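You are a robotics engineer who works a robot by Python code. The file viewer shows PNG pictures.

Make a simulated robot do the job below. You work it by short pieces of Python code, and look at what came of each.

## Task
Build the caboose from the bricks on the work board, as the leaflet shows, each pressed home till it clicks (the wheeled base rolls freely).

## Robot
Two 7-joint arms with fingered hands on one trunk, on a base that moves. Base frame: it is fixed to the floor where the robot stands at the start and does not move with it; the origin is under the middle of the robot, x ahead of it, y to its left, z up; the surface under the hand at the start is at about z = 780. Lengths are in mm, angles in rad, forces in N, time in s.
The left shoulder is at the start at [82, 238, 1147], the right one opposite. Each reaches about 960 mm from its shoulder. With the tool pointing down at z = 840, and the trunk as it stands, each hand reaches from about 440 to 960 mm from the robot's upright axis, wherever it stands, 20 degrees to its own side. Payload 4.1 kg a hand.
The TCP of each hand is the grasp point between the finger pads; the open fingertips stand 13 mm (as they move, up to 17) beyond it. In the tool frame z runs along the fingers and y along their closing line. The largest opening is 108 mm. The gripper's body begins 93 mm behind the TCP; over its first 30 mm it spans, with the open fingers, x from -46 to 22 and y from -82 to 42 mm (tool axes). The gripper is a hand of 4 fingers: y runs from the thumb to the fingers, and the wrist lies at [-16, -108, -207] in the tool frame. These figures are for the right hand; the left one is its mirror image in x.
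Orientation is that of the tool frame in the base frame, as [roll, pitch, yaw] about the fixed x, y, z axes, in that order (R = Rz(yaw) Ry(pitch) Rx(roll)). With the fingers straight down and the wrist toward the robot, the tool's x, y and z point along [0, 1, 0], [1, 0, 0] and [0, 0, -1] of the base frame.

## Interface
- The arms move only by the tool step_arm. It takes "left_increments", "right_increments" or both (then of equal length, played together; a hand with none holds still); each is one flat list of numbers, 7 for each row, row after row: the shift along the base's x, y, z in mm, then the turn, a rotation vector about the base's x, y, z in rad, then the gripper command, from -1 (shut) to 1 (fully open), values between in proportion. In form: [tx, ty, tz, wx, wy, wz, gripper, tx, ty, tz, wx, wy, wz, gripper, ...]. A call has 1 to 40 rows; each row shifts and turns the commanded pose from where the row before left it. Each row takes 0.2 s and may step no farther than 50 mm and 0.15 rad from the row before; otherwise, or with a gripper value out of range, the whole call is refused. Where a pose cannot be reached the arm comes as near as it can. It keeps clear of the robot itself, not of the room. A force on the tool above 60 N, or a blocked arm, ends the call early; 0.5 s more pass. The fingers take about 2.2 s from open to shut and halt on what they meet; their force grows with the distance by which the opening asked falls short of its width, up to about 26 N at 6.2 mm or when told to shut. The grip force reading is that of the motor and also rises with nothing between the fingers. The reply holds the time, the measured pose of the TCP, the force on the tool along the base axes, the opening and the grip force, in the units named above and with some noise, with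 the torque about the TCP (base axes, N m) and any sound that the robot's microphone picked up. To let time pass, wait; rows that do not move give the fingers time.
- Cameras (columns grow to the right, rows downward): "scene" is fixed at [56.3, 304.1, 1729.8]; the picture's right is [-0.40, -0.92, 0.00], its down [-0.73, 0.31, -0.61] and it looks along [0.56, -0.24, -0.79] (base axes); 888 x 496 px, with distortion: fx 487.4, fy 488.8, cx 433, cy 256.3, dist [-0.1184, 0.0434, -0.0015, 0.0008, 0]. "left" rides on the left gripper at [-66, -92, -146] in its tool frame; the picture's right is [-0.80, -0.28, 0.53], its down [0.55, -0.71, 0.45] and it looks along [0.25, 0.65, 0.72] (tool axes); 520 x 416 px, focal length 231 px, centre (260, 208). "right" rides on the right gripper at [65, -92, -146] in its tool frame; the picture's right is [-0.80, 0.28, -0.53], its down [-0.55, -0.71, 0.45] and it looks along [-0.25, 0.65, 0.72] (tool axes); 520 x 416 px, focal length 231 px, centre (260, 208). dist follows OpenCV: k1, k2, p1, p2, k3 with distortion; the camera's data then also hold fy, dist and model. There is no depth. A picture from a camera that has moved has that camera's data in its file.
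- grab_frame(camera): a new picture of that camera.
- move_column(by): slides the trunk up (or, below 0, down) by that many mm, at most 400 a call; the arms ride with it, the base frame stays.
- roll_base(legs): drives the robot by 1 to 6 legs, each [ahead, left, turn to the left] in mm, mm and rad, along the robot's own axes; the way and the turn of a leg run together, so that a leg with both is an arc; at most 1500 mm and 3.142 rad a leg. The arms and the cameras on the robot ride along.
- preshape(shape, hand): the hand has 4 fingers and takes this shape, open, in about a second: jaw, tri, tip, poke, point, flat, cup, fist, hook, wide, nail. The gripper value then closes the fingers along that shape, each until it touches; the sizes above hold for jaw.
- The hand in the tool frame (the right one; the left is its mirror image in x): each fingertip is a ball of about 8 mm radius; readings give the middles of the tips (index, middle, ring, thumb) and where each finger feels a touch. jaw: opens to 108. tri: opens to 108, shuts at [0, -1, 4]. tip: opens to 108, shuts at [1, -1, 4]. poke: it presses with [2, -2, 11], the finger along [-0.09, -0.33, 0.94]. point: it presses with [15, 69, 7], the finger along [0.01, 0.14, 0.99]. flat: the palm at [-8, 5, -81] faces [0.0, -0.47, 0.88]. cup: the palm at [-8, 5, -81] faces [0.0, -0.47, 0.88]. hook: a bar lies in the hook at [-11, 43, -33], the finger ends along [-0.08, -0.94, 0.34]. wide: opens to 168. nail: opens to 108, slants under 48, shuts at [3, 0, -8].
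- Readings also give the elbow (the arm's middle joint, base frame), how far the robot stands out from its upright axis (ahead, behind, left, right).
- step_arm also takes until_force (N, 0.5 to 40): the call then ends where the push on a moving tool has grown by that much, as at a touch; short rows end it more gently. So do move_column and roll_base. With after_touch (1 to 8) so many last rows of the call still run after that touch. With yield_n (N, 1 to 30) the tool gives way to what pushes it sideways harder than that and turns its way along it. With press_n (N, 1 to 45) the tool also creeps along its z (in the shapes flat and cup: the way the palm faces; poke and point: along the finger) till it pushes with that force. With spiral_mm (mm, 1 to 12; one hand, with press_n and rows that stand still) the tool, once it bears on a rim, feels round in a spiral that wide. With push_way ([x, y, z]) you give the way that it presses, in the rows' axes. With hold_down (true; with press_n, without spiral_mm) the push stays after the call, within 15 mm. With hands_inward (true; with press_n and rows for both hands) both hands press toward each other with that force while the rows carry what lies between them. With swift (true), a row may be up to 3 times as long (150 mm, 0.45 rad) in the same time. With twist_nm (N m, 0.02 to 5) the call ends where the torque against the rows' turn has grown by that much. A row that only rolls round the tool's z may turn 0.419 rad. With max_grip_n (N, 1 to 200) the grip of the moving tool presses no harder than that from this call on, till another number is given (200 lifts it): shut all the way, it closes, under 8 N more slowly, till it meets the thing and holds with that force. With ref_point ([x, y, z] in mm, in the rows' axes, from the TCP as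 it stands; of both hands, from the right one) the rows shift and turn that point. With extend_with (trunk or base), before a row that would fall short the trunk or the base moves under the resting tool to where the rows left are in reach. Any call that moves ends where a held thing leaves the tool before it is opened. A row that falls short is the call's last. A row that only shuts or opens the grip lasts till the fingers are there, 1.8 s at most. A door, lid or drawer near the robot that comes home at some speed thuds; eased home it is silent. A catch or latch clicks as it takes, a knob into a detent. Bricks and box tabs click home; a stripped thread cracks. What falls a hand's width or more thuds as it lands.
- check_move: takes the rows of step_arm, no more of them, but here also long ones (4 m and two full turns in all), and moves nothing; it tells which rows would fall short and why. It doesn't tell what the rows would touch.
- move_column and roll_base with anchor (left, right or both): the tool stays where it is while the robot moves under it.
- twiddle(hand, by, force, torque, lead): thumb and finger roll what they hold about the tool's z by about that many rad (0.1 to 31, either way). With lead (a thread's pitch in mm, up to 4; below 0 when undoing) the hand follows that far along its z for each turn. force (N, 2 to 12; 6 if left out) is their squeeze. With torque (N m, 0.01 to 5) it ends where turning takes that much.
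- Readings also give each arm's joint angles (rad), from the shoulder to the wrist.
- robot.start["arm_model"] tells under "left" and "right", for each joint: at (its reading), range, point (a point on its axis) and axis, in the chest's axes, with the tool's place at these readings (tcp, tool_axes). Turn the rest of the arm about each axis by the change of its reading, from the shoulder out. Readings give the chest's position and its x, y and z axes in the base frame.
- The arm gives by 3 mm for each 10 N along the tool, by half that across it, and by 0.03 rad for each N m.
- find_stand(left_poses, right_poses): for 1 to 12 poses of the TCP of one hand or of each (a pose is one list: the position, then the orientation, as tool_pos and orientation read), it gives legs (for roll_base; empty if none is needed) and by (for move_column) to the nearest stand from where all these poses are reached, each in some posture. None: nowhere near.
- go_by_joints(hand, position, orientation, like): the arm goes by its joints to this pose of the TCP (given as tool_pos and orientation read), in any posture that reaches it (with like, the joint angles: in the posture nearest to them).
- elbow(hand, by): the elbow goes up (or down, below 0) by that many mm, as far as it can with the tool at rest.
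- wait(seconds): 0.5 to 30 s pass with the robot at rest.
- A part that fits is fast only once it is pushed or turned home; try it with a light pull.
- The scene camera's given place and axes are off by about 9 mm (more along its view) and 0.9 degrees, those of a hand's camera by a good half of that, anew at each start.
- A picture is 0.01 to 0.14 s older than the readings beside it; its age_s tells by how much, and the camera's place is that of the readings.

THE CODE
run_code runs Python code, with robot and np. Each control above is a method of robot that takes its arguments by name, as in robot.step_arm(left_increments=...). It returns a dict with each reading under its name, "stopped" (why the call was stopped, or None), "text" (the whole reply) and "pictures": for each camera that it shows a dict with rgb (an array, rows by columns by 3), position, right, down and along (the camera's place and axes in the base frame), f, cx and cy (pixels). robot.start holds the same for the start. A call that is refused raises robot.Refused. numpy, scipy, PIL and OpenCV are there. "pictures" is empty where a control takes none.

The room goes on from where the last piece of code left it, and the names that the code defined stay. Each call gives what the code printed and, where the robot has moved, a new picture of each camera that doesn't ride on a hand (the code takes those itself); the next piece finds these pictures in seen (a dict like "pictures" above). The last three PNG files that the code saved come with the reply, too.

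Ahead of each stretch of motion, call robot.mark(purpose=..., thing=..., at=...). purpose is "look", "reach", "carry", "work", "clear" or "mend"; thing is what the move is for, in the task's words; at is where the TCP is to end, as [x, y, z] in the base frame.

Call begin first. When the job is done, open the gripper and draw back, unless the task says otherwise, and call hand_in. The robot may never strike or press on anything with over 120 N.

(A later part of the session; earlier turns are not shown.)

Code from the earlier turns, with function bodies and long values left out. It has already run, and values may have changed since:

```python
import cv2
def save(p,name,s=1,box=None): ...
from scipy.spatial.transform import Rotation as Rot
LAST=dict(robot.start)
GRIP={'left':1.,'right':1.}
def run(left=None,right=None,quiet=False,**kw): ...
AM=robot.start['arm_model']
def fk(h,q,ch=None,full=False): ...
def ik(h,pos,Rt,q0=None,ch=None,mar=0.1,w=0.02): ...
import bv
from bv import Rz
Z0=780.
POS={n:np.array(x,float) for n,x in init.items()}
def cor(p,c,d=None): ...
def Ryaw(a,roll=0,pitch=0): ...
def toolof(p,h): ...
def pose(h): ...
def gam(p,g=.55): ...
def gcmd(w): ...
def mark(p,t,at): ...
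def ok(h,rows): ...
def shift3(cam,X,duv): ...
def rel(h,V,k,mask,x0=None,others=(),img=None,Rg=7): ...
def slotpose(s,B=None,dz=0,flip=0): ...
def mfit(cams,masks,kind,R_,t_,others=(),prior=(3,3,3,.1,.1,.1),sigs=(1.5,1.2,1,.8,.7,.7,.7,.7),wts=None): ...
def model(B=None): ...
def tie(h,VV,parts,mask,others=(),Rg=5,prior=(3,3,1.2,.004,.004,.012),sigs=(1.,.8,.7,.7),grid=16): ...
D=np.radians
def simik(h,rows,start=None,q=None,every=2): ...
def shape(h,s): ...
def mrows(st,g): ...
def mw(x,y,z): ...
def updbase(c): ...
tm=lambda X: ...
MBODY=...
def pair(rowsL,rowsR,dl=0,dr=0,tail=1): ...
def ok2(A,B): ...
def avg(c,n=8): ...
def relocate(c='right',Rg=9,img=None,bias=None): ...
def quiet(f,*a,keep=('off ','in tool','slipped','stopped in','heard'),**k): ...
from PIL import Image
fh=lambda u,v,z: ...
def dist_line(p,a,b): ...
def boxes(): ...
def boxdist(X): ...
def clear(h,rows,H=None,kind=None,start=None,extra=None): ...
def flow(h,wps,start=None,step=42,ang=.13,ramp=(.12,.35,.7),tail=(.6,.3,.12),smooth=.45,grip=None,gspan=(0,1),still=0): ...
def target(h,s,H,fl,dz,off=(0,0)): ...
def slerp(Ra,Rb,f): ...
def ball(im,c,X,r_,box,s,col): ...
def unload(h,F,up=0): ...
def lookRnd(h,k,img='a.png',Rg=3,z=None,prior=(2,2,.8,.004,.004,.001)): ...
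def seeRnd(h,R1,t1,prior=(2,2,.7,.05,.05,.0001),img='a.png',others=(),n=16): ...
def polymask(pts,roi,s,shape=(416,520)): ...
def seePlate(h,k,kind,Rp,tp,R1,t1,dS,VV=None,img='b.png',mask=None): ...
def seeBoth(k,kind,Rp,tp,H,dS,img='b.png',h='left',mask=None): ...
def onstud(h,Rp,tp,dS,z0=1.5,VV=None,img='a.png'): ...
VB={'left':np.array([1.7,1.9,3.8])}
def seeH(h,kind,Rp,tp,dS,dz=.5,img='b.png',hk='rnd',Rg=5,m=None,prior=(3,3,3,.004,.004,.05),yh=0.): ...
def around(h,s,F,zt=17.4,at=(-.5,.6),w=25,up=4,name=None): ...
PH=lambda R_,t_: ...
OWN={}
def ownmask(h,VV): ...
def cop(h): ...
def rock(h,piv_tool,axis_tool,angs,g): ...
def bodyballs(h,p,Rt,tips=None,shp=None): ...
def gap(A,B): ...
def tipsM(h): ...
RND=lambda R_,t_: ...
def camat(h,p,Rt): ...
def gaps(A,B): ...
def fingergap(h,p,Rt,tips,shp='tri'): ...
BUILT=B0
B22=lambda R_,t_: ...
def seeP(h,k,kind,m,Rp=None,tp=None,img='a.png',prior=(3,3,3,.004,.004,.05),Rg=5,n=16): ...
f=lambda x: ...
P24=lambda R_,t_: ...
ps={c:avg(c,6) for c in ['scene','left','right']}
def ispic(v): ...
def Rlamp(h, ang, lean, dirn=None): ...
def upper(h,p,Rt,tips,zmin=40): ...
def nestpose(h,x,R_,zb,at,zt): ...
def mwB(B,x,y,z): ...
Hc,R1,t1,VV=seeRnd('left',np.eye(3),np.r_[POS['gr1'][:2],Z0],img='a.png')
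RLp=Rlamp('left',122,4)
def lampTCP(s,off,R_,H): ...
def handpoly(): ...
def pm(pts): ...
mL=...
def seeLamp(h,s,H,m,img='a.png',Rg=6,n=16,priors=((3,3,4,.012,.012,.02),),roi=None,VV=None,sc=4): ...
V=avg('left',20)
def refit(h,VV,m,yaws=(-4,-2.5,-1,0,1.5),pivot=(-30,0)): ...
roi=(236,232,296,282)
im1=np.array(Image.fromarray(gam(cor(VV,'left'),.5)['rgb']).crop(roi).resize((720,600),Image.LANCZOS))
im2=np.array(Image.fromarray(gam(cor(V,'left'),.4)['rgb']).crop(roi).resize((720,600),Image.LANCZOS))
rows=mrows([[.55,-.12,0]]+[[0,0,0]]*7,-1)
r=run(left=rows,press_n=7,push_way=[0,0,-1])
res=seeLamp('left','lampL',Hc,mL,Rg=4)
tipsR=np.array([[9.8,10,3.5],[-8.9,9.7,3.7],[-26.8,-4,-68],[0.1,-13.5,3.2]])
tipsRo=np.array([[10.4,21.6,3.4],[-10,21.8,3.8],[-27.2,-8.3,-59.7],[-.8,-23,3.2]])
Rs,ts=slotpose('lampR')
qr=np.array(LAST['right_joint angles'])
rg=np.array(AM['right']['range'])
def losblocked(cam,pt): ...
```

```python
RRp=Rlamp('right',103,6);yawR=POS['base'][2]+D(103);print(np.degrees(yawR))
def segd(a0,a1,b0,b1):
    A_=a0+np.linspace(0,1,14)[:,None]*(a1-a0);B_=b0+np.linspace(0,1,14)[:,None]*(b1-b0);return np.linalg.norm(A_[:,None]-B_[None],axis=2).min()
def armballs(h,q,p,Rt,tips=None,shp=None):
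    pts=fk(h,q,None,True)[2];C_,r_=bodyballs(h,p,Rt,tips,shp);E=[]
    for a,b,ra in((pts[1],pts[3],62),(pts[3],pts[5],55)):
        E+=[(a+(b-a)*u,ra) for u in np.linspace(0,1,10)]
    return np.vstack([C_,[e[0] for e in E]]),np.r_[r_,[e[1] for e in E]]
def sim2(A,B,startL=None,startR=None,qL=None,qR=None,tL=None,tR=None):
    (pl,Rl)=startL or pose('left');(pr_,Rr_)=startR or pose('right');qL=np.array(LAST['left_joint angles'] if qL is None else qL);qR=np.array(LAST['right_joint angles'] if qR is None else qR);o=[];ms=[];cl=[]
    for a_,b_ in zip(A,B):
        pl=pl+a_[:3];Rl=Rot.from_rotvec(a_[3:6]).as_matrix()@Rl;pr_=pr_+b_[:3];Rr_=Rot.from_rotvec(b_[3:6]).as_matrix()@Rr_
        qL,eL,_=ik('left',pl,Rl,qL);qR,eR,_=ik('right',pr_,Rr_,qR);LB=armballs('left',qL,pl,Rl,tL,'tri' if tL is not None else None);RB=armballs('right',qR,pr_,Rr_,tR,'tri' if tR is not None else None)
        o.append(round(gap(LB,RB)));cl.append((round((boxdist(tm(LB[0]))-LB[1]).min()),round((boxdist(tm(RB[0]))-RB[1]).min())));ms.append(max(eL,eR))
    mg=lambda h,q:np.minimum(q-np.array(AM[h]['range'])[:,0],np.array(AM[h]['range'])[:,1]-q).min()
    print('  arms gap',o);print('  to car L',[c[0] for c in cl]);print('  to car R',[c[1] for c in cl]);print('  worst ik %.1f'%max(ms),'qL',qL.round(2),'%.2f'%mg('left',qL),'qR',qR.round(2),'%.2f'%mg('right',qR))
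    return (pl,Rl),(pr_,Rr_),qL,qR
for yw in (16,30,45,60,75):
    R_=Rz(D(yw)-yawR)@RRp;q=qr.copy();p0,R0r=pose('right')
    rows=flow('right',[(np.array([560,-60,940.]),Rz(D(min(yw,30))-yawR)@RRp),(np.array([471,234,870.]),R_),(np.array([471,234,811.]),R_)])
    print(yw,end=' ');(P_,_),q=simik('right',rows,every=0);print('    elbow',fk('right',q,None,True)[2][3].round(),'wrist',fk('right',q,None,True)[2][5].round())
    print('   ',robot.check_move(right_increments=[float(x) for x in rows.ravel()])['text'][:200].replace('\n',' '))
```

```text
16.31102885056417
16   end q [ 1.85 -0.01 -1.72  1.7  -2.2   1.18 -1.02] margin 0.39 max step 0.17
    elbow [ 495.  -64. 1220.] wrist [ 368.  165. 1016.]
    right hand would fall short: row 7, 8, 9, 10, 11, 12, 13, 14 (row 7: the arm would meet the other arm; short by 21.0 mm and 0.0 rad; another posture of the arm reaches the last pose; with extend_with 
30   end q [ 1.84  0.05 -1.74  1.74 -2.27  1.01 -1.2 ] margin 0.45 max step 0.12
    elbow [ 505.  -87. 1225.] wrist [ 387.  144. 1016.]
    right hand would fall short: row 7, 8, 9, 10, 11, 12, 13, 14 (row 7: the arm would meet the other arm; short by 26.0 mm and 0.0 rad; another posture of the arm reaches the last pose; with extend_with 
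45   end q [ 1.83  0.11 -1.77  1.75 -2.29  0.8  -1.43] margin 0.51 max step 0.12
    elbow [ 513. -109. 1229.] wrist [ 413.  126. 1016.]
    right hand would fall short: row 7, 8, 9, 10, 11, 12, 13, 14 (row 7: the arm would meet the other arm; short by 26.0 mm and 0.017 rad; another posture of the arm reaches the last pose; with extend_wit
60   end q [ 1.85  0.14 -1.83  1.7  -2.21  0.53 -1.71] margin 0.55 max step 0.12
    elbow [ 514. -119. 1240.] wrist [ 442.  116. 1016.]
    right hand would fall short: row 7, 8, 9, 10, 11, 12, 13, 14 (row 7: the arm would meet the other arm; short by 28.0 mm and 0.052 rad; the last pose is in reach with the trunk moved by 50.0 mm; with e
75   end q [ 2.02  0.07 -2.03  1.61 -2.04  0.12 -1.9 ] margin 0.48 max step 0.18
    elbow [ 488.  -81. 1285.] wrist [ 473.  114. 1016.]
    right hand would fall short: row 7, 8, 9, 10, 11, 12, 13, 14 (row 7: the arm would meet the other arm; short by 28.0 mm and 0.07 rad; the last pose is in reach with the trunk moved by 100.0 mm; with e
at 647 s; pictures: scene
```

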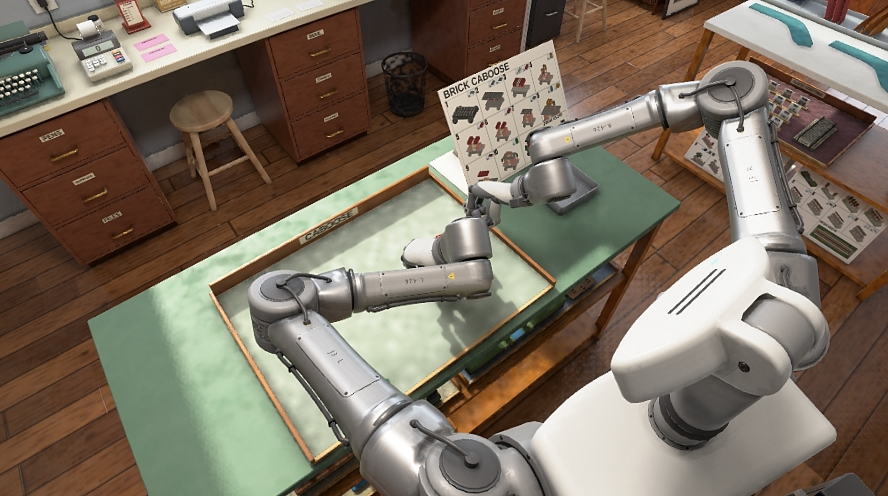

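```python
pl,Rl=pose('left');pr_,Rr_=pose('right');g=gcmd(28);Bm=Rz(POS['base'][2])
RLh=Ryaw(D(-60));pLh=mw(-55,5,150)
GL0=GRIP['left']
preL=np.array([[0,0,2.2,0,0,0,g],[0,0,1.6,0,0,0,g],[0,0,.6,0,0,0,g]])
GRIP['left']=g
s0=pl+[0,0,1.]
w1=s0+Rl[:,0]*[1,1,0]*26+[0,0,22];w2=w1+Bm@[-24,6,0]+[0,0,60]
A=np.vstack([preL,flow('left',[(w1,Rl),(w2,Rz(D(-25))@Rl),(pLh,RLh)],start=(s0,Rl),step=20,ang=.125)])
GRIP['left']=GL0
RRg=Rz(D(35)-yawR)@RRp
pVia=np.array([610,-120,965.])
B=np.vstack([[[0,0,2,0,0,0,1]],flow('right',[(pr_+[0,-6,35],Rr_),(pVia,RRp)],start=(pr_,Rr_),step=16,ang=.08)])
A,B=pair(A,B,dr=4,tail=0);print(len(A))
tLo=tipsRo*[-1,1,1]
sL,sR,qL,qR=sim2(A,B,tL=tLo)
# the lamp against the open left fingers on the way out
P_,R_=pl.copy(),Rl.copy();o=[];lampP=np.array([slotpose('lampL')[1]+[0,0,z] for z in (4,10,16,20)])
for w in A[:10]:
    P_=P_+w[:3];R_=Rot.from_rotvec(w[3:6]).as_matrix()@R_;C_,r_=bodyballs('left',P_+R_@VB['left'],R_,tLo,'tri');o.append(round((np.linalg.norm(C_[:,None]-lampP[None],axis=2)-r_[:,None]-8).min(),1))
print('lamp gap',o);print(ok2(A,B))
pG2=np.r_[POS['gr2'][:2],811.]
B2=flow('right',[(np.array([500,20,950.]),Rz(D(25)-yawR)@RRp),(pG2+[0,-15,90],RRg),(pG2+[0,0,50],RRg)],start=sR,step=45)
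A2=np.tile(np.r_[np.zeros(6),g],(len(B2),1))
_=sim2(A2,B2,sL,sR,qL,qR,tL=tLo,tR=tipsRo)
print(robot.check_move(left_increments=[float(x) for x in np.vstack([A,A2])[:40].ravel()],right_increments=[float(x) for x in np.vstack([B,B2])[:40].ravel()])['text'][:300],len(A)+len(A2))
```

```text
23
  arms gap [25, 24, 23, 23, 24, 26, 32, 44, 60, 73, 79, 83, 88, 95, 103, 112, 122, 127, 119, 111, 106, 104, 103]
  to car L [2, 2, 2, 3, 4, 8, 22, 27, 34, 44, 46, 44, 43, 44, 39, 36, 35, 34, 36, 38, 40, 41, 41]
  to car R [-2, -2, -2, -2, 0, 2, 7, 10, 17, 21, 26, 32, 40, 51, 62, 72, 78, 82, 83, 83, 83, 83, 83]
  worst ik 0.0 qL [ 1.48  0.99 -1.37  2.03  1.41 -0.82  0.39] 0.49 qR [ 2.16  1.04 -2.18  2.1  -1.99  0.55 -1.63] 0.39
lamp gap [np.float64(3.9), np.float64(3.9), np.float64(3.9), np.float64(4.1), np.float64(5.4), np.float64(9.4), np.float64(22.3), np.float64(37.1), np.float64(52.7), np.float64(67.6)]
every row is in reach

  arms gap [98, 92, 85, 86, 82, 64, 50, 46, 57, 77, 88, 82, 79, 78]
  to car L [41, 41, 41, 41, 41, 41, 41, 41, 41, 41, 41, 41, 41, 41]
  to car R [71, 70, 72, 82, 101, 115, 119, 130, 144, 167, 192, 198, 198, 198]
  worst ik 0.0 qL [ 1.48  0.99 -1.37  2.03  1.41 -0.82  0.39] 0.49 qR [ 2.02  0.1  -1.77  1.78 -2.16  0.86 -1.24] 0.50
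every row is in reach
left fingertips at the last pose, as now bent (base frame): [[682.0, 38.0, 968.0], [699.0, 48.0, 968.0], [706.0, 69.0, 1043.0], [679.0, 63.0, 969.0]]
right fingertips at the last pose, as now bent (base frame): [[472.0, 238.0, 857.0], [476.0, 220.0, 910.0], [483.0, 203.0, 917.0 37
at 647 s; pictures: scene
```

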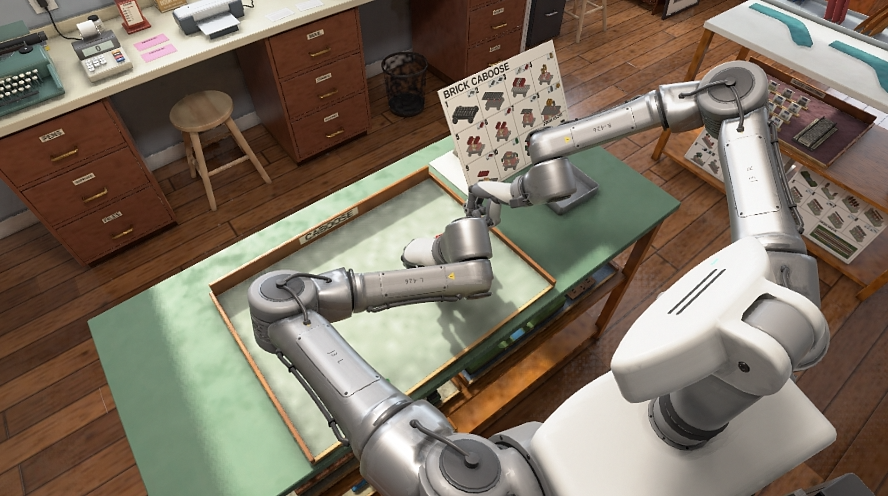

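```python
mark('clear','green lamp',pLh)
r=run(left=A,right=B)
OWN['left']=None;OWN['right']=None
V=avg('left',16);VR=avg('right',16)
save(gam(V,.8),'a.png',2);save(gam(VR,.8),'b.png',2);save(avg('scene',8),'c.png',6,(380,190,520,320))
```

```text
t 652.9 stopped: None
  left pos [686.7, 51.8, 971.9] ori [3.141, -0.002, 0.531] F [0.3, 0.4, 0.4] T [-0.01, 0.0, -0.03] w 28.6 gf 0.0
  right pos [611.2, -118.7, 968.7] ori [3.119, -0.101, 1.85] F [-0.7, 0.4, -0.4] T [0.0, 0.0, 0.01] w 0.1 gf 0.1
   left joints allow a turn about the tool's z of : [3.142, -2.618]
   right joints allow a turn about the tool's z of : [6.283, -0.349]
at 653 s; pictures: scene, a.png, b.png, c.png
```

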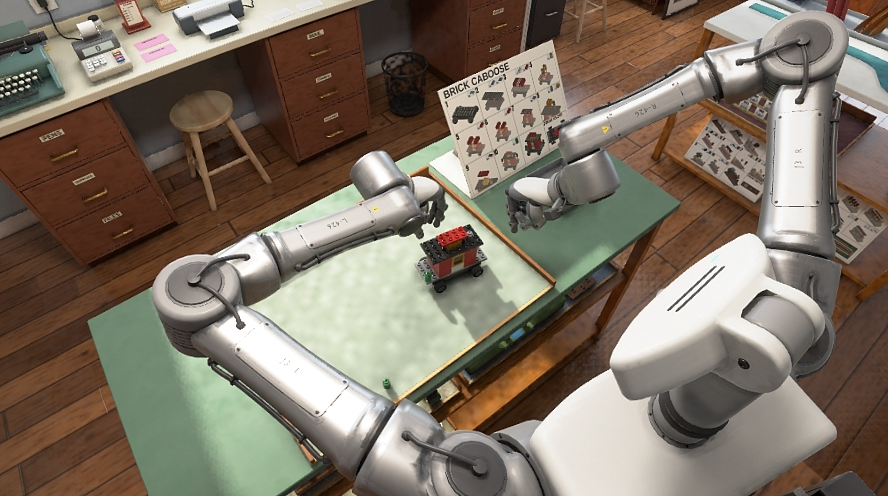

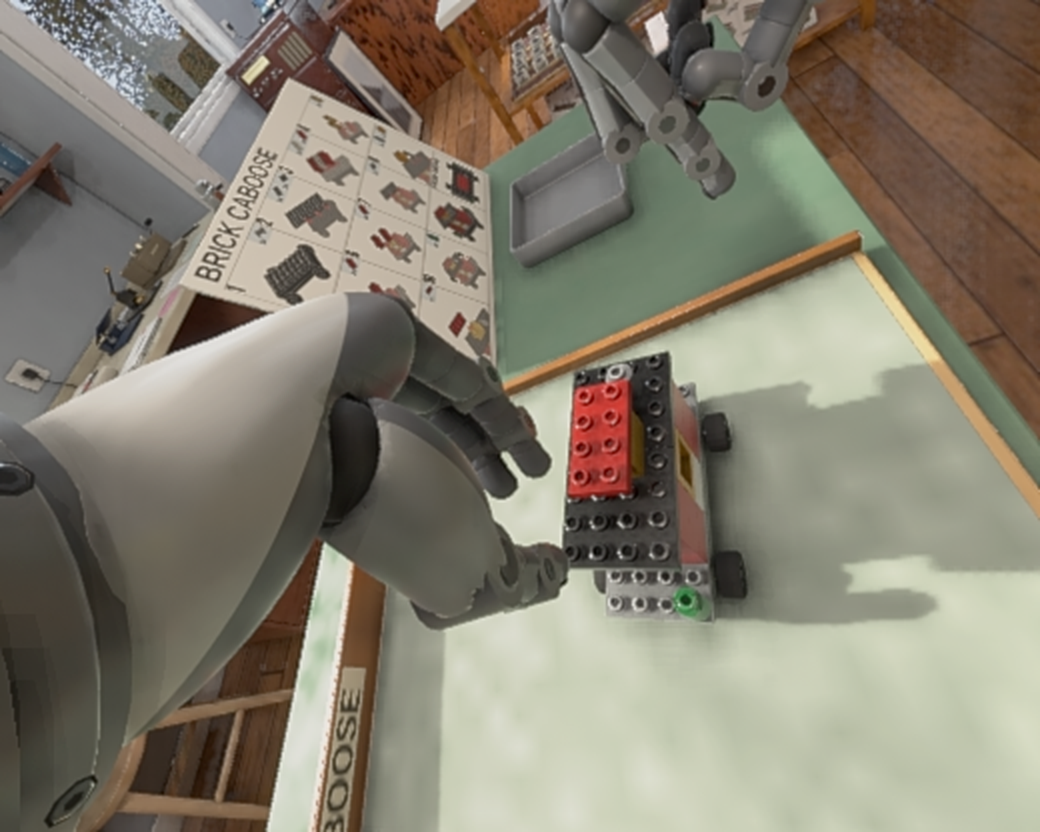

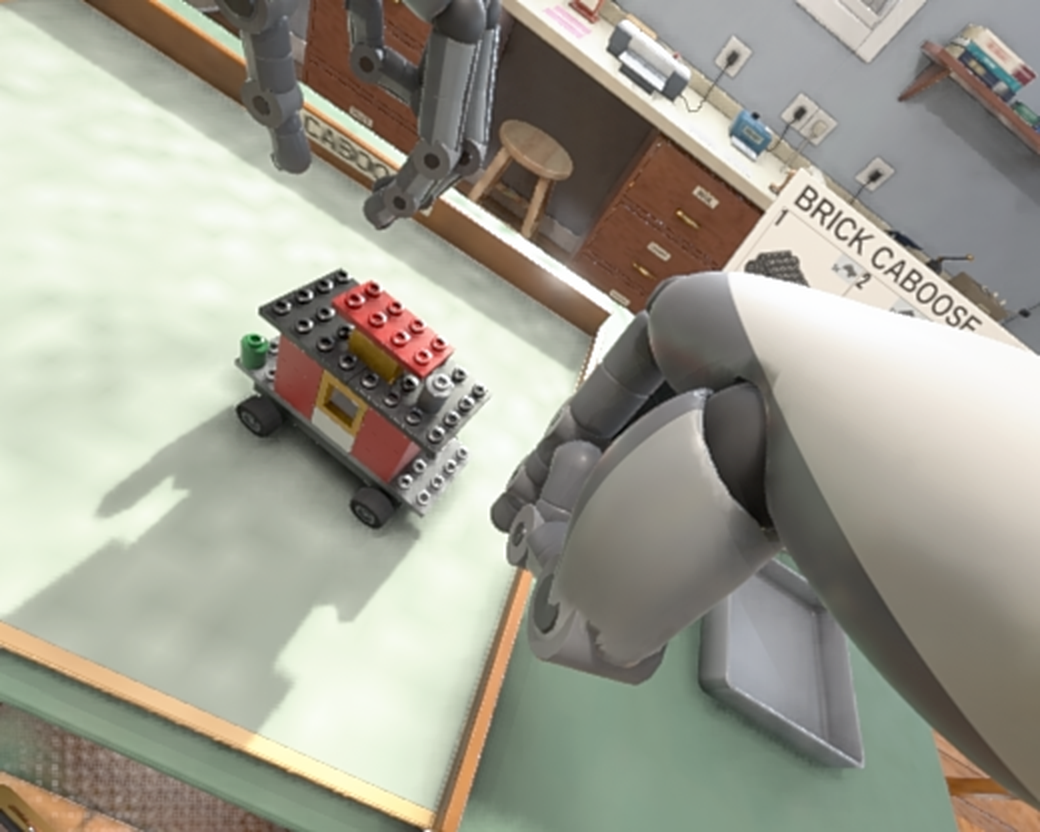

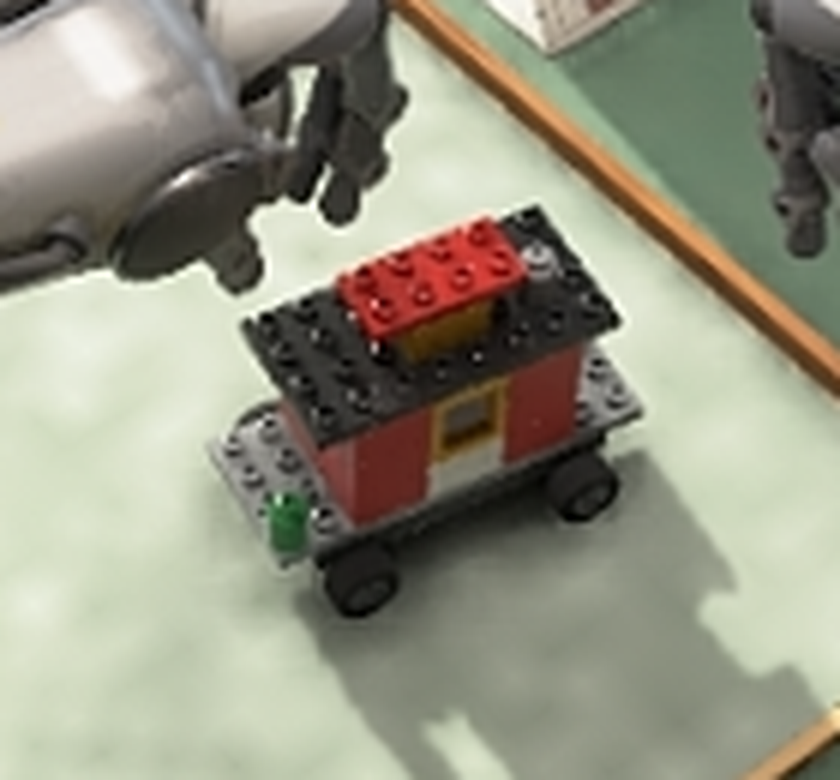

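```python
quiet(relocate,'right',keep=('base',),Rg=10,bias=[0,0],img='a.png');PBr=POS['base'].copy()
quiet(relocate,'left',keep=('base',),Rg=10);PBl=POS['base'].copy()
S_=avg('scene',30);V=avg('left',30)
save(gam(S_,.8),'b.png',12,(490,100,575,185))
im=Image.fromarray(gam(V,.7)['rgb']).crop((205,70,255,155)).resize((600,1020),Image.LANCZOS).rotate(-90,expand=True);im.save('c.png')
```

```text
base [683.68  -5.19] -86.6
  base [683.62  -5.21] -86.5
  base [683.91  -5.95] -86.4
  base [683.92  -5.95] -86.4
at 653 s; pictures: a.png, b.png, c.png
```

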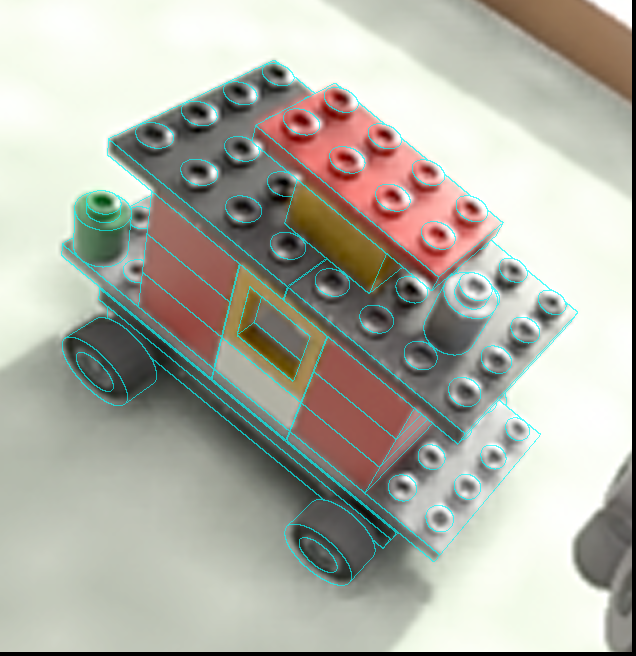

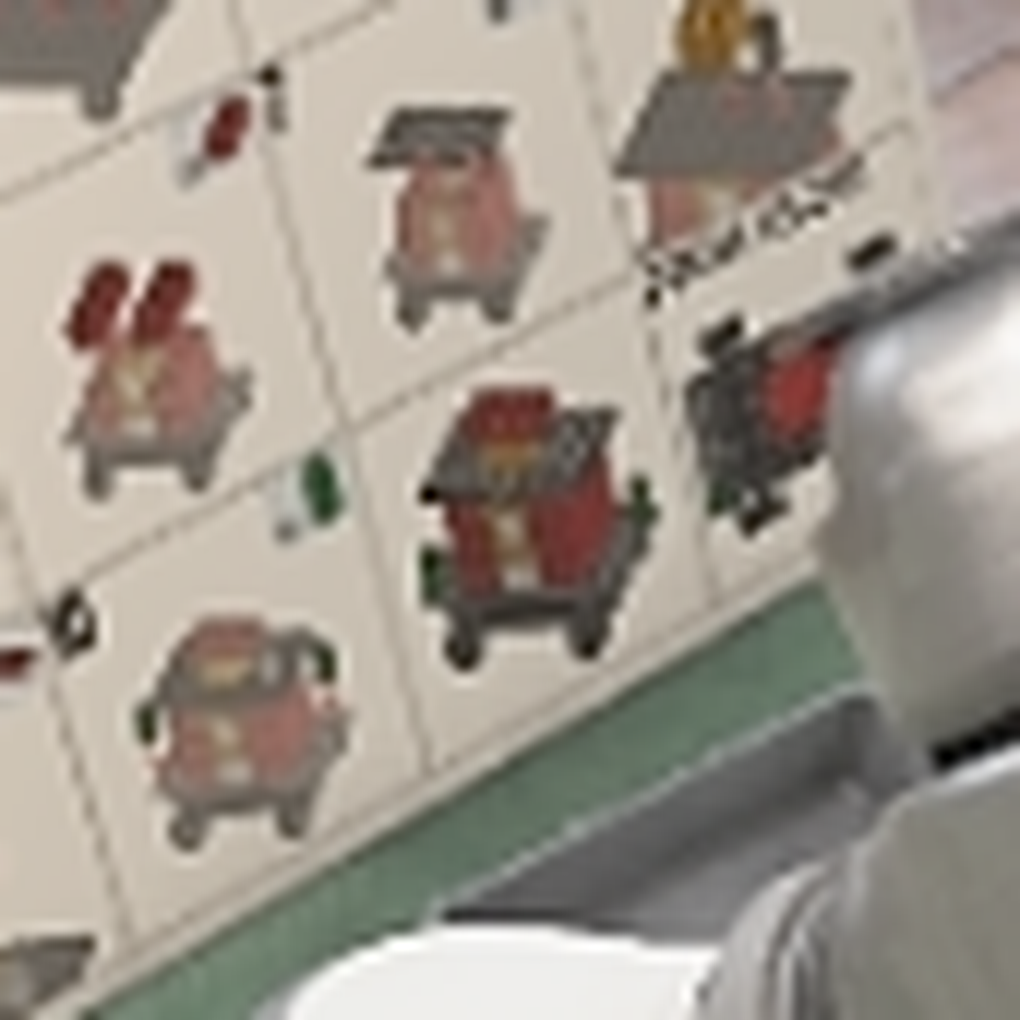

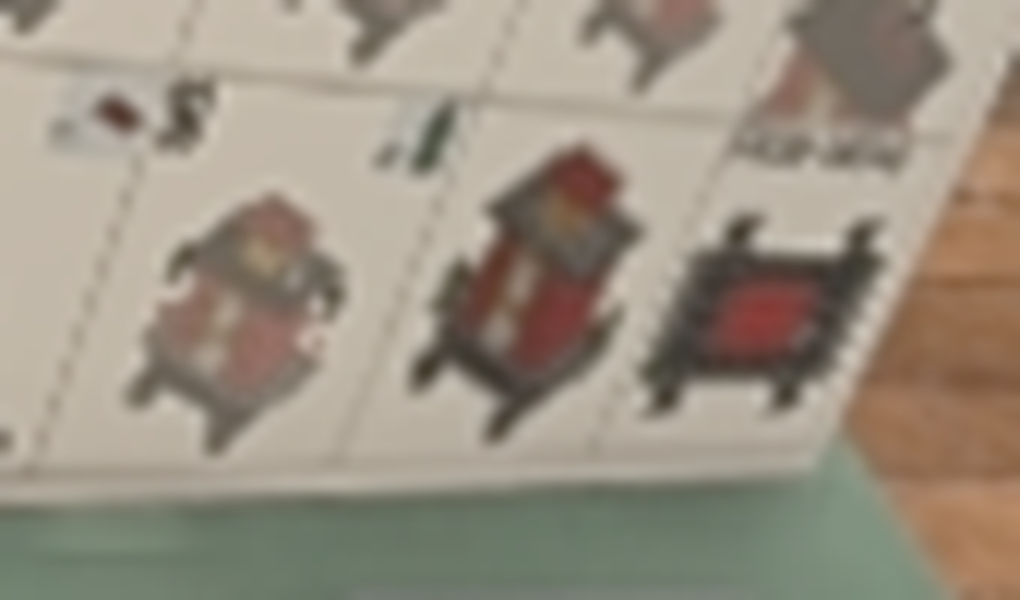

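```python
pG2=np.r_[POS['gr2'][:2],811.]
mark('reach','green lamp',pG2)
r=shape('right','tri')
B2=flow('right',[(np.array([500,20,945.]),Rz(D(25)-yawR)@RRp),(pG2+[0,-22,92],RRg),(pG2+[0,0,48],RRg)],step=42,grip=gcmd(28),gspan=(0,.8),tail=(.6,.3,.14,.05),still=1)
A2=np.tile(np.r_[np.zeros(6),GRIP['left']],(len(B2),1))
_=sim2(A2,B2,tL=tLo,tR=tipsRo)
if ok('right',B2):
    r=run(right=B2,max_grip_n=7);print(r['right_fingertips'],r['chest position'],r['right_elbow'],r['left_tool_pos'])
    VR=avg('right',16);save(gam(VR,.9),'a.png',2)
```

```text
shape tri [[7.9, 56.7, 4.9], [-9.9, 54.0, 3.8], [-27.3, -8.0, -59.9], [-7.4, -57.2, 3.5]] [611.2, -118.6, 968.5]
  arms gap [98, 92, 86, 87, 83, 67, 52, 46, 56, 74, 89, 83, 80, 78, 78, 78]
  to car L [38, 38, 38, 38, 38, 38, 38, 38, 38, 38, 38, 38, 38, 38, 38, 38]
  to car R [69, 68, 70, 81, 99, 114, 119, 130, 144, 167, 191, 197, 198, 198, 198, 198]
  worst ik 0.0 qL [ 1.53  1.   -1.45  2.03  1.4  -0.77  0.41] 0.48 qR [ 2.    0.1  -1.76  1.79 -2.17  0.87 -1.24] 0.50
t 658.2 stopped: None
  right pos [468.0, 233.5, 858.2] ori [3.118, -0.1, 2.18] F [0.3, -0.3, 0.0] T [0.0, 0.02, -0.02] w 28.9 gf 0.1
   right joints allow a turn about the tool's z of : [1.92, -1.047]
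[[8.8, 21.8, 3.9], [-8.6, 22.9, 3.7], [-27.3, -8.0, -59.9], [-1.2, -23.2, 2.8]] [68.5, 2.7, 1141.8] [491.3, -87.9, 1285.1] [685.6, 52.3, 971.9]
at 658 s; pictures: scene, a.png
```

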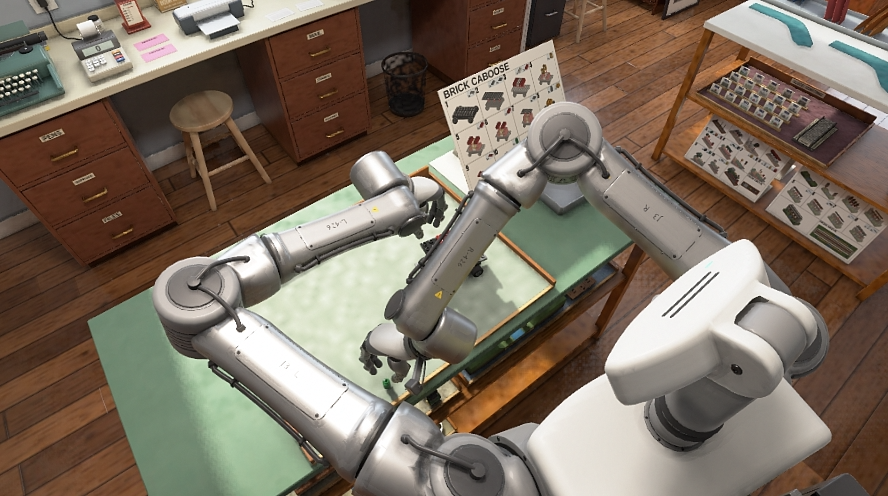

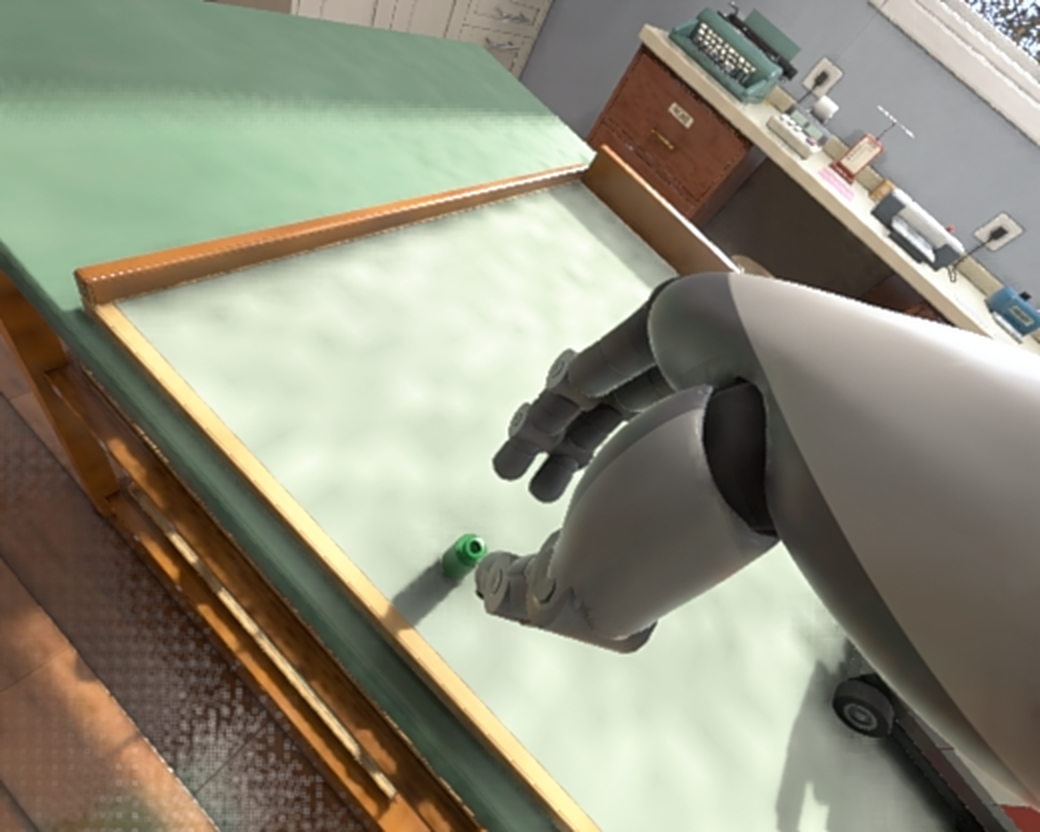

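```python
VR=avg('right',24);V=avg('left',16);mR=ownmask('right',VR)
mR=(MBODY['right'].astype(np.uint8)|pm([(237,283),(244,275),(265,275),(280,262),(330,262),(330,330),(245,310)]))
x=quiet(rel,'right',VR,'gr2',mR,Rg=8,keep=('coarse',));POS['gr2']=x
c=cor(VR,'right');p,Rt=toolof(VR,'right')
for z0 in (786,789,792):
    ray=np.r_[x[:2],Z0+10]-c['position'];t0=np.r_[x[:2],Z0]+ray*((z0-Z0)/ray[2])
    R1,t1=quiet(mfit,[c],[mR],'rnd',np.eye(3),t0,prior=(8,8,8,.0005,.0005,.0001),sigs=(1,.8,.7,.7,.7,.7,.7,.7,.7,.7,.7,.7),keep=('mfit',));print(t1,(t1-p)@Rt)
u=bv.proj(c,t1+[0,0,10])[0].astype(int);save(bv.overlay(gam(c,.8),[('rnd',R1,t1)],roi=(u[0]-25,u[1]-25,u[0]+25,u[1]+25),s=14,mask=mR),'a.png')
def tipov(h,VV,tips,vb,roi):
    c=cor(VV,h);p,Rt=toolof(VV,h);im=np.array(Image.fromarray(gam(c,.7)['rgb']).crop(roi).resize(((roi[2]-roi[0])*8,(roi[3]-roi[1])*8),Image.LANCZOS))
    for t in tips:
        X=p+Rt@(np.array(t)+vb);d=X-c['position'];n=d/np.linalg.norm(d);a=np.cross(n,[0,0,1.]);a/=np.linalg.norm(a);b=np.cross(n,a)
        U=bv.proj(c,np.array([X+7.5*(a*np.cos(f)+b*np.sin(f)) for f in np.linspace(0,6.3,40)]));U=(U-roi[:2]+.5)*8-.5
        cv2.polylines(im,[np.round(U).astype(np.int32)],False,(0,255,255),1)
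    return im
tm_=np.array([[9.6,21.8,3.7],[-9.4,22.2,3.7],[-1,-23.1,3]])
a=tipov('left',V,tm_*[-1,1,1],VB['left'],(220,205,300,315));b=tipov('right',VR,tm_,np.array([1.5,.5,.8]),(220,205,300,315))
save(np.hstack([a[:,::-1],b]),'b.png')
```

```text
gr2 [470.98 236.39] 0.0 coarse [-1. -2.] 0.60/0.42 sc 17 in tool [-5.44  1.18 68.13]
  mfit d [-0.18  0.03  0.38  0.    0.   -0.  ] sd [0.28 0.1  0.47 0.03 0.03 0.01] sc [17] last 0.0
[472.33 236.62 786.38] [-6.26  2.36 70.69]
  mfit d [ 0.54  0.09 -1.   -0.    0.    0.  ] sd [0.29 0.09 0.49 0.03 0.03 0.01] sc [17] last 0.13
[471.51 236.48 788.  ] [-5.76  1.64 69.09]
  mfit d [ 0.73  0.12 -1.59 -0.    0.    0.  ] sd [0.27 0.1  0.49 0.03 0.03 0.01] sc [18] last 0.18
[470.16 236.3  790.41] [-4.9   0.49 66.72]
at 658 s; pictures: a.png, b.png
```

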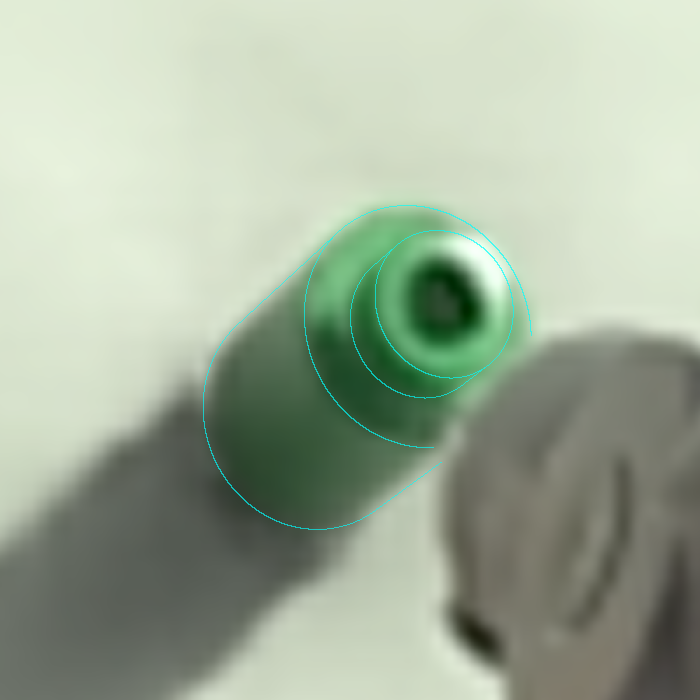

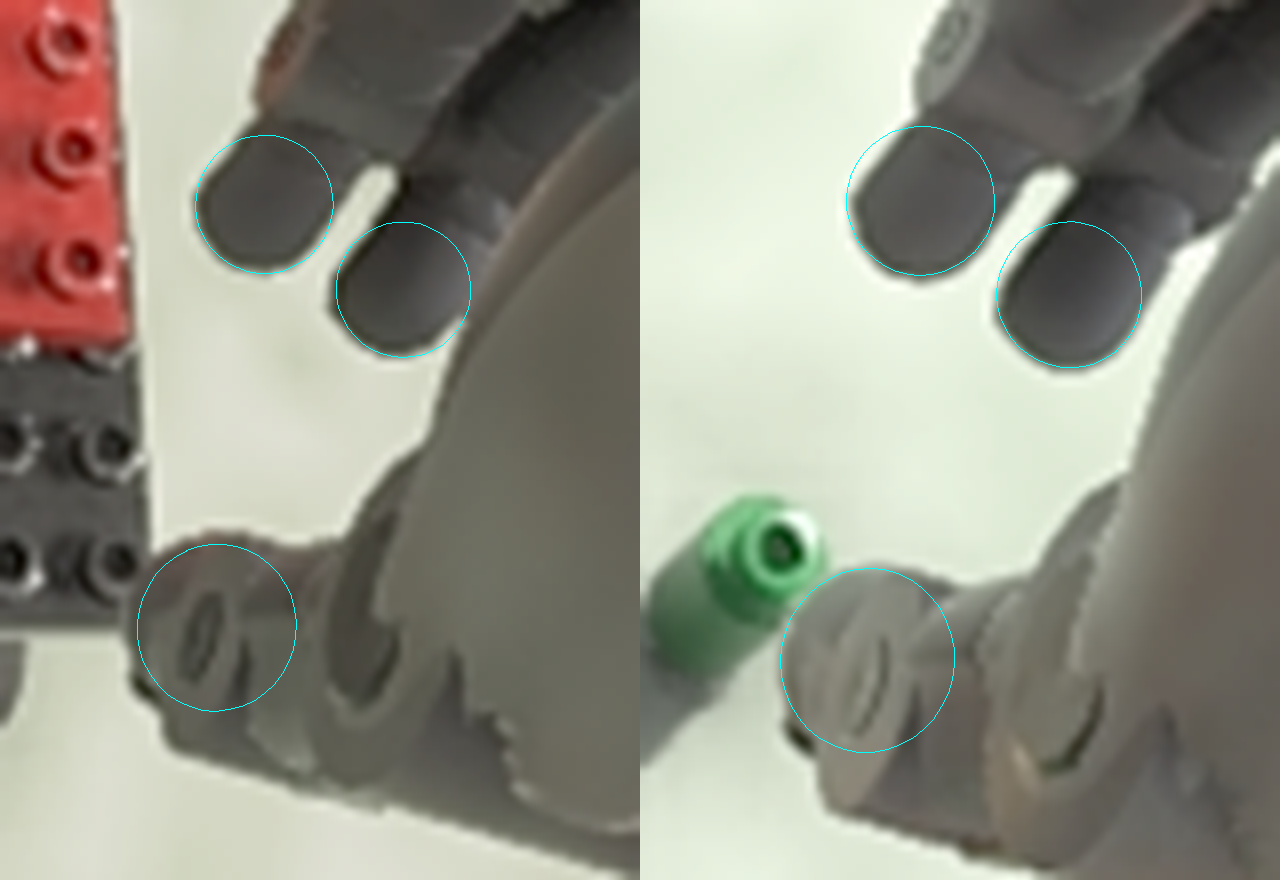

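```python
VB['right']=np.array([1.5,.5,.8]);VRa=VR;ca=cor(VRa,'right');x1=np.array([471.8,236.53,787.5]);ray1=(x1+[0,0,12]-ca['position'])
pG2=nestpose('right',x1,RRg,x1[2],(.3,-.2),18.3);p,Rt=pose('right');print(pG2,p)
tot=pG2+[0,0,1.]-p;a=Rot.from_matrix(RRg@Rt.T).as_rotvec();prof=np.array([.05,.12,.2,.24,.2,.12,.05,.02]);wl=np.array([.3,.35,.25,.1,0,0,0,0])
rows=np.array([np.r_[tot[:2]*w_,tot[2]*f,a*w_,gcmd(28)] for f,w_ in zip(prof,wl)]+[np.r_[np.zeros(6),gcmd(28)]])
mark('reach','green lamp',pG2)
r=run(right=rows)
VR=avg('right',24);c=cor(VR,'right');p,Rt=toolof(VR,'right');mR=(MBODY['right'].astype(np.uint8)|pm([(237,283),(244,275),(265,275),(280,262),(330,262),(330,330),(245,310)]))
d,s1,s2=bv.coarse(c,[('rnd',np.eye(3),x1)],[],mR,6);x2=x1+np.r_[shift3(c,x1+[0,0,10],d)[:2],0];print(d,s1,s2)
for dz in (-2.5,0,2.5):
    ray=x2+[0,0,10]-c['position'];t0=x2+ray*(dz/ray[2])
    R1,t1=quiet(mfit,[c],[mR],'rnd',np.eye(3),t0,prior=(8,8,8,.0005,.0005,.0001),sigs=(1,.8,.7)+(.7,)*16,keep=());H2=(t1-p)@Rt;print(t1,H2,'true axis at tips',H2+Rt.T[:,2]*14.3-VB['right'])
u=bv.proj(c,t1+[0,0,10])[0].astype(int);save(bv.overlay(gam(c,.8),[('rnd',R1,t1)],roi=(u[0]-40,u[1]-45,u[0]+45,u[1]+40),s=10,mask=mR),'a.png')
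```

```text
[472.77 234.43 806.38] [469.36 233.8  857.26]
t 660.0 stopped: None
  right pos [473.5, 233.2, 810.5] ori [3.119, -0.107, 2.186] F [0.9, 0.1, 0.6] T [-0.02, 0.02, 0.01] w 28.9 gf 0.1
   right joints allow a turn about the tool's z of : [5.236, -1.222]
[-2. -1.] 0.5264151404327329 0.31830105203406567
[475.16 238.74 781.02] [-1.11  3.4  28.2 ] true axis at tips [-1.1   3.2  13.18]
[473.84 238.38 783.02] [-0.43  2.15 26.24] true axis at tips [-0.43  1.96 11.22]
[471.56 237.9  786.5 ] [ 0.86  0.09 22.82] true axis at tips [ 0.86 -0.11  7.81]
at 660 s; pictures: scene, a.png
```

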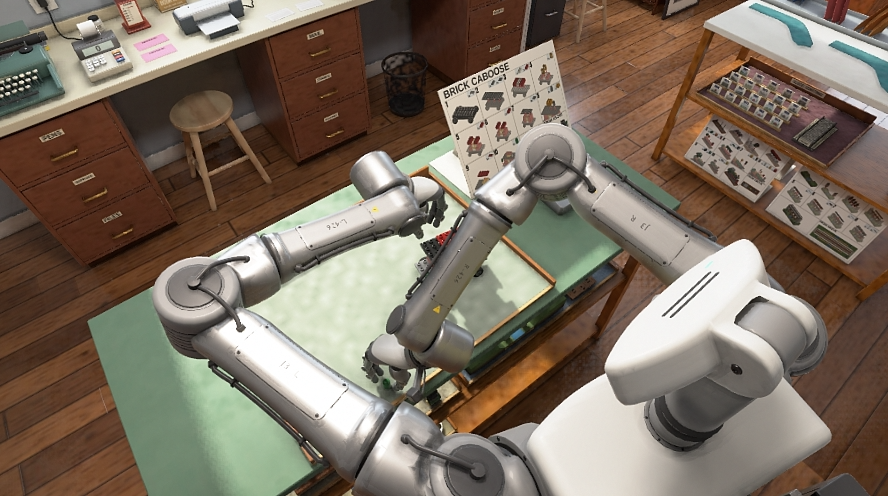

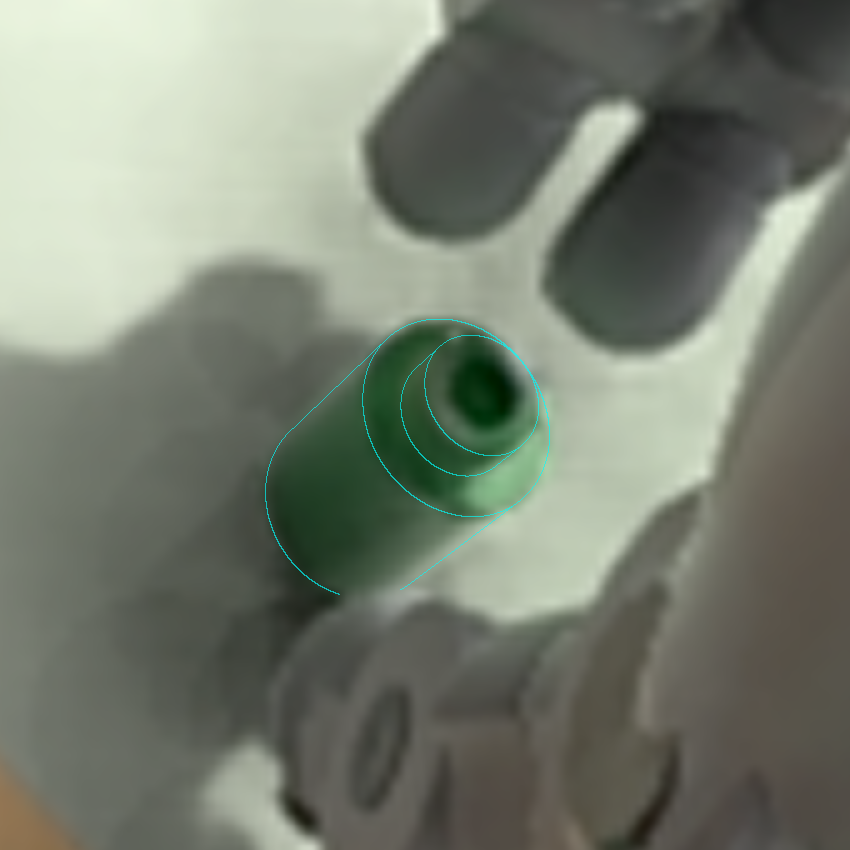

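```python
cl=cor(ps['left'],'left');g1=np.r_[623.64,160.66,Z0]
def shadow_round(t,s):
    f=np.linspace(0,2*np.pi,40);ring=lambda r_,z:np.c_[t[0]+r_*np.cos(f)+s[0]*z,t[1]+r_*np.sin(f)+s[1]*z]
    from scipy.spatial import ConvexHull
    o=[]
    for pts in (np.vstack([ring(7.8,0),ring(7.8,19.2)]),np.vstack([ring(4.8,19.2),ring(4.8,23.4)])):
        hh=pts[ConvexHull(pts).vertices];o.append(np.c_[hh,np.full(len(hh),t[2])])
    return o
def shadow_ball(X,r_,s,zb):
    n=np.r_[s,-1.];n/=np.linalg.norm(n);a=np.cross(n,[0,0,1.]);a/=np.linalg.norm(a);b=np.cross(n,a);Q=np.array([X+r_*(a*np.cos(f)+b*np.sin(f)) for f in np.linspace(0,6.3,40)])
    return np.c_[Q[:,:2]+np.outer(Q[:,2]-zb,s),np.full(40,zb)]
def drawp(c,roi,s,polys,gm=1.):
    im=np.array(Image.fromarray(gam(c,gm)['rgb']).crop(roi).resize(((roi[2]-roi[0])*s,(roi[3]-roi[1])*s),Image.LANCZOS))
    for Pq,col in polys:
        U=(bv.proj(c,Pq)-roi[:2]+.5)*s-.5;cv2.polylines(im,[np.round(U).astype(np.int32)],True,col,1)
    return im
# sun from the first lamp's shadow: darkness-weighted fit
g=cl['rgb'].astype(float).mean(2);best=None
for sx in np.arange(-2.2,-.8,.02):
    for sy in np.arange(-.6,.6,.02):
        m=np.zeros((60*4,70*4),np.uint8)
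        for Pq in shadow_round(g1,(sx,sy)): cv2.fillPoly(m,[np.round((bv.proj(cl,Pq)-[280,255]+.5)*4-.5).astype(np.int32)],1)
        m=m.reshape(60,4,70,4).mean((1,3))[:,32:];gg=g[255:315,312:350];cc=np.corrcoef(m.ravel(),gg.ravel())[0,1] if m.any() else 0
        if best is None or cc<best[0]: best=(cc,sx,sy)
print(best);sun=np.array(best[1:])
save(drawp(cl,(280,255,350,315),10,[(q,(255,0,0)) for q in shadow_round(g1,sun)]),'a.png')
polys=[]
for zb,col in ((783,(255,0,0)),(787,(255,255,0)),(791,(0,255,255))):
    for t in tm_[:2]: polys.append((shadow_ball(p+Rt@(t+VB['right']),7.7,sun,zb),col))
save(drawp(c,(195,215,295,295),10,polys,.9),'b.png');print(p)
```

```text
(np.float64(-0.9518508005513565), np.float64(-1.5999999999999996), np.float64(-0.2799999999999997))
[472.96 234.91 809.1 ]
at 660 s; pictures: a.png, b.png
```

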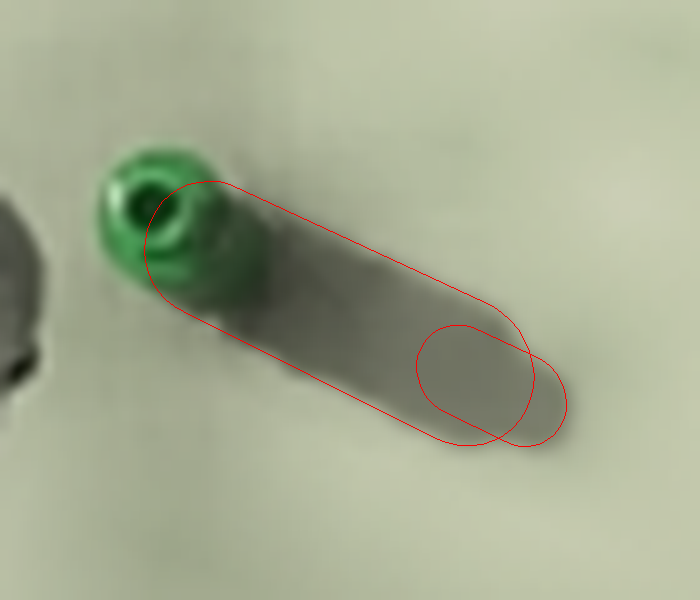

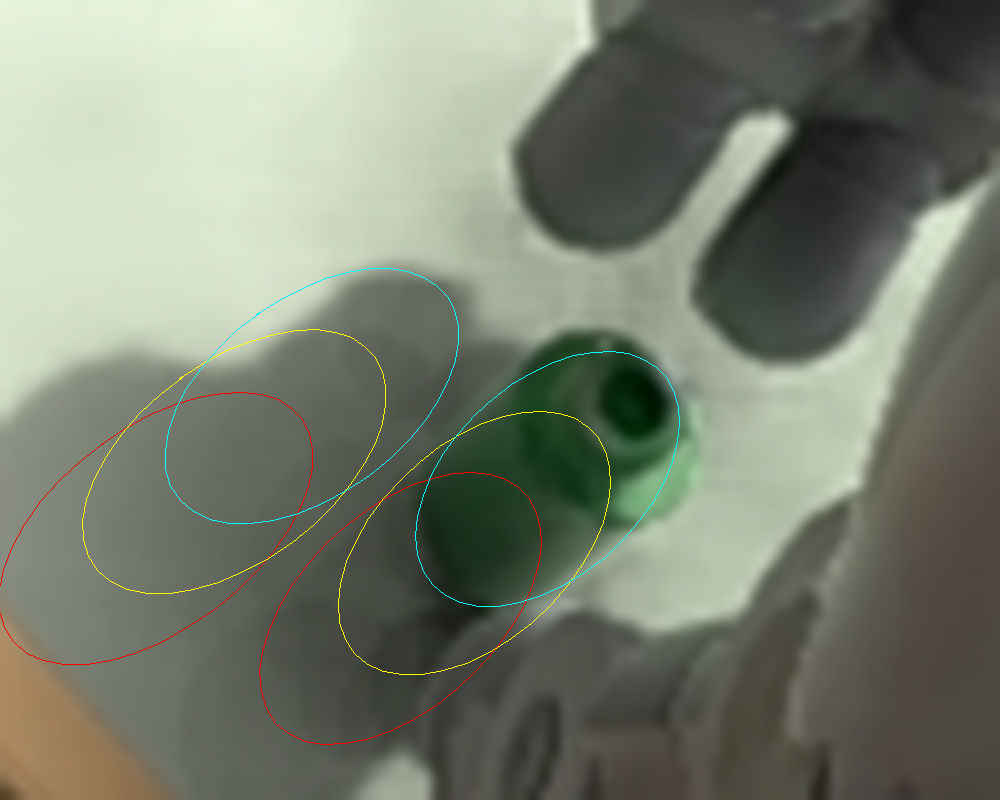

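```python
ZB=791.3
def rndOnBoard(VR,x0,zb):
    c=cor(VR,'right');p,Rt=toolof(VR,'right');t0=np.r_[x0[:2],zb]
    d,s1,s2=bv.coarse(c,[('rnd',np.eye(3),t0)],[],mR,5);t0=t0+np.r_[shift3(c,t0+[0,0,10],d)[:2],0]
    R1,t1=quiet(mfit,[c],[mR],'rnd',np.eye(3),t0,prior=(8,8,.01,.0005,.0005,.0001),sigs=(1,.8,.7,.7,.7,.7),keep=());H2=(t1-p)@Rt
    ax=H2+Rt.T[:,2]*14.3-VB['right'];print(t1,'in tool',H2,'true axis at tips',ax);return t1,ax,c,p,Rt
t1,ax,c,p,Rt=rndOnBoard(VR,[468.4,237.2],ZB)
dv=Rt@(ax-[.3,-.2,4.]);print(dv)
g=gcmd(25)
mark('reach','green lamp',p+dv)
r=run(right=[np.r_[dv*.6,0,0,0,g],np.r_[dv*.4,0,0,0,g],np.r_[np.zeros(6),g]])
VR=avg('right',24);t1,ax,c,p,Rt=rndOnBoard(VR,t1,ZB);print(r['right_fingertips'],p)
polys=[(shadow_ball(p+Rt@(np.array(t)+VB['right']),7.7,sun,ZB),(0,255,255)) for t in r['right_fingertips'][:1]]
u=bv.proj(c,t1+[0,0,10])[0].astype(int)
save(np.hstack([drawp(c,(u[0]-45,u[1]-40,u[0]+35,u[1]+35),9,polys,.9),bv.overlay(gam(c,.8),[('rnd',np.eye(3),t1)],roi=(u[0]-45,u[1]-40,u[0]+35,u[1]+35),s=9)]),'a.png')
```

```text
[468.33 237.17 791.3 ] in tool [ 2.62 -2.87 18.12] true axis at tips [ 2.62 -3.06  3.11]
[-3.63  0.16  1.07]
t 661.0 stopped: None
  right pos [468.9, 233.7, 811.4] ori [3.119, -0.107, 2.186] F [0.7, 0.5, -0.5] T [0.0, -0.01, 0.01] w 23.8 gf 0.1
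   right joints allow a turn about the tool's z of : [5.236, -1.222]
[469.03 235.31 791.3 ] in tool [ 0.12  1.38 18.65] true axis at tips [0.11 1.2  3.63]
[[9.0, 20.8, 4.2], [-9.3, 20.2, 4.3], [-27.3, -8.0, -59.9], [-1.0, -19.8, 3.4]] [468.74 232.6  809.8 ]
at 661 s; pictures: scene, a.png
```

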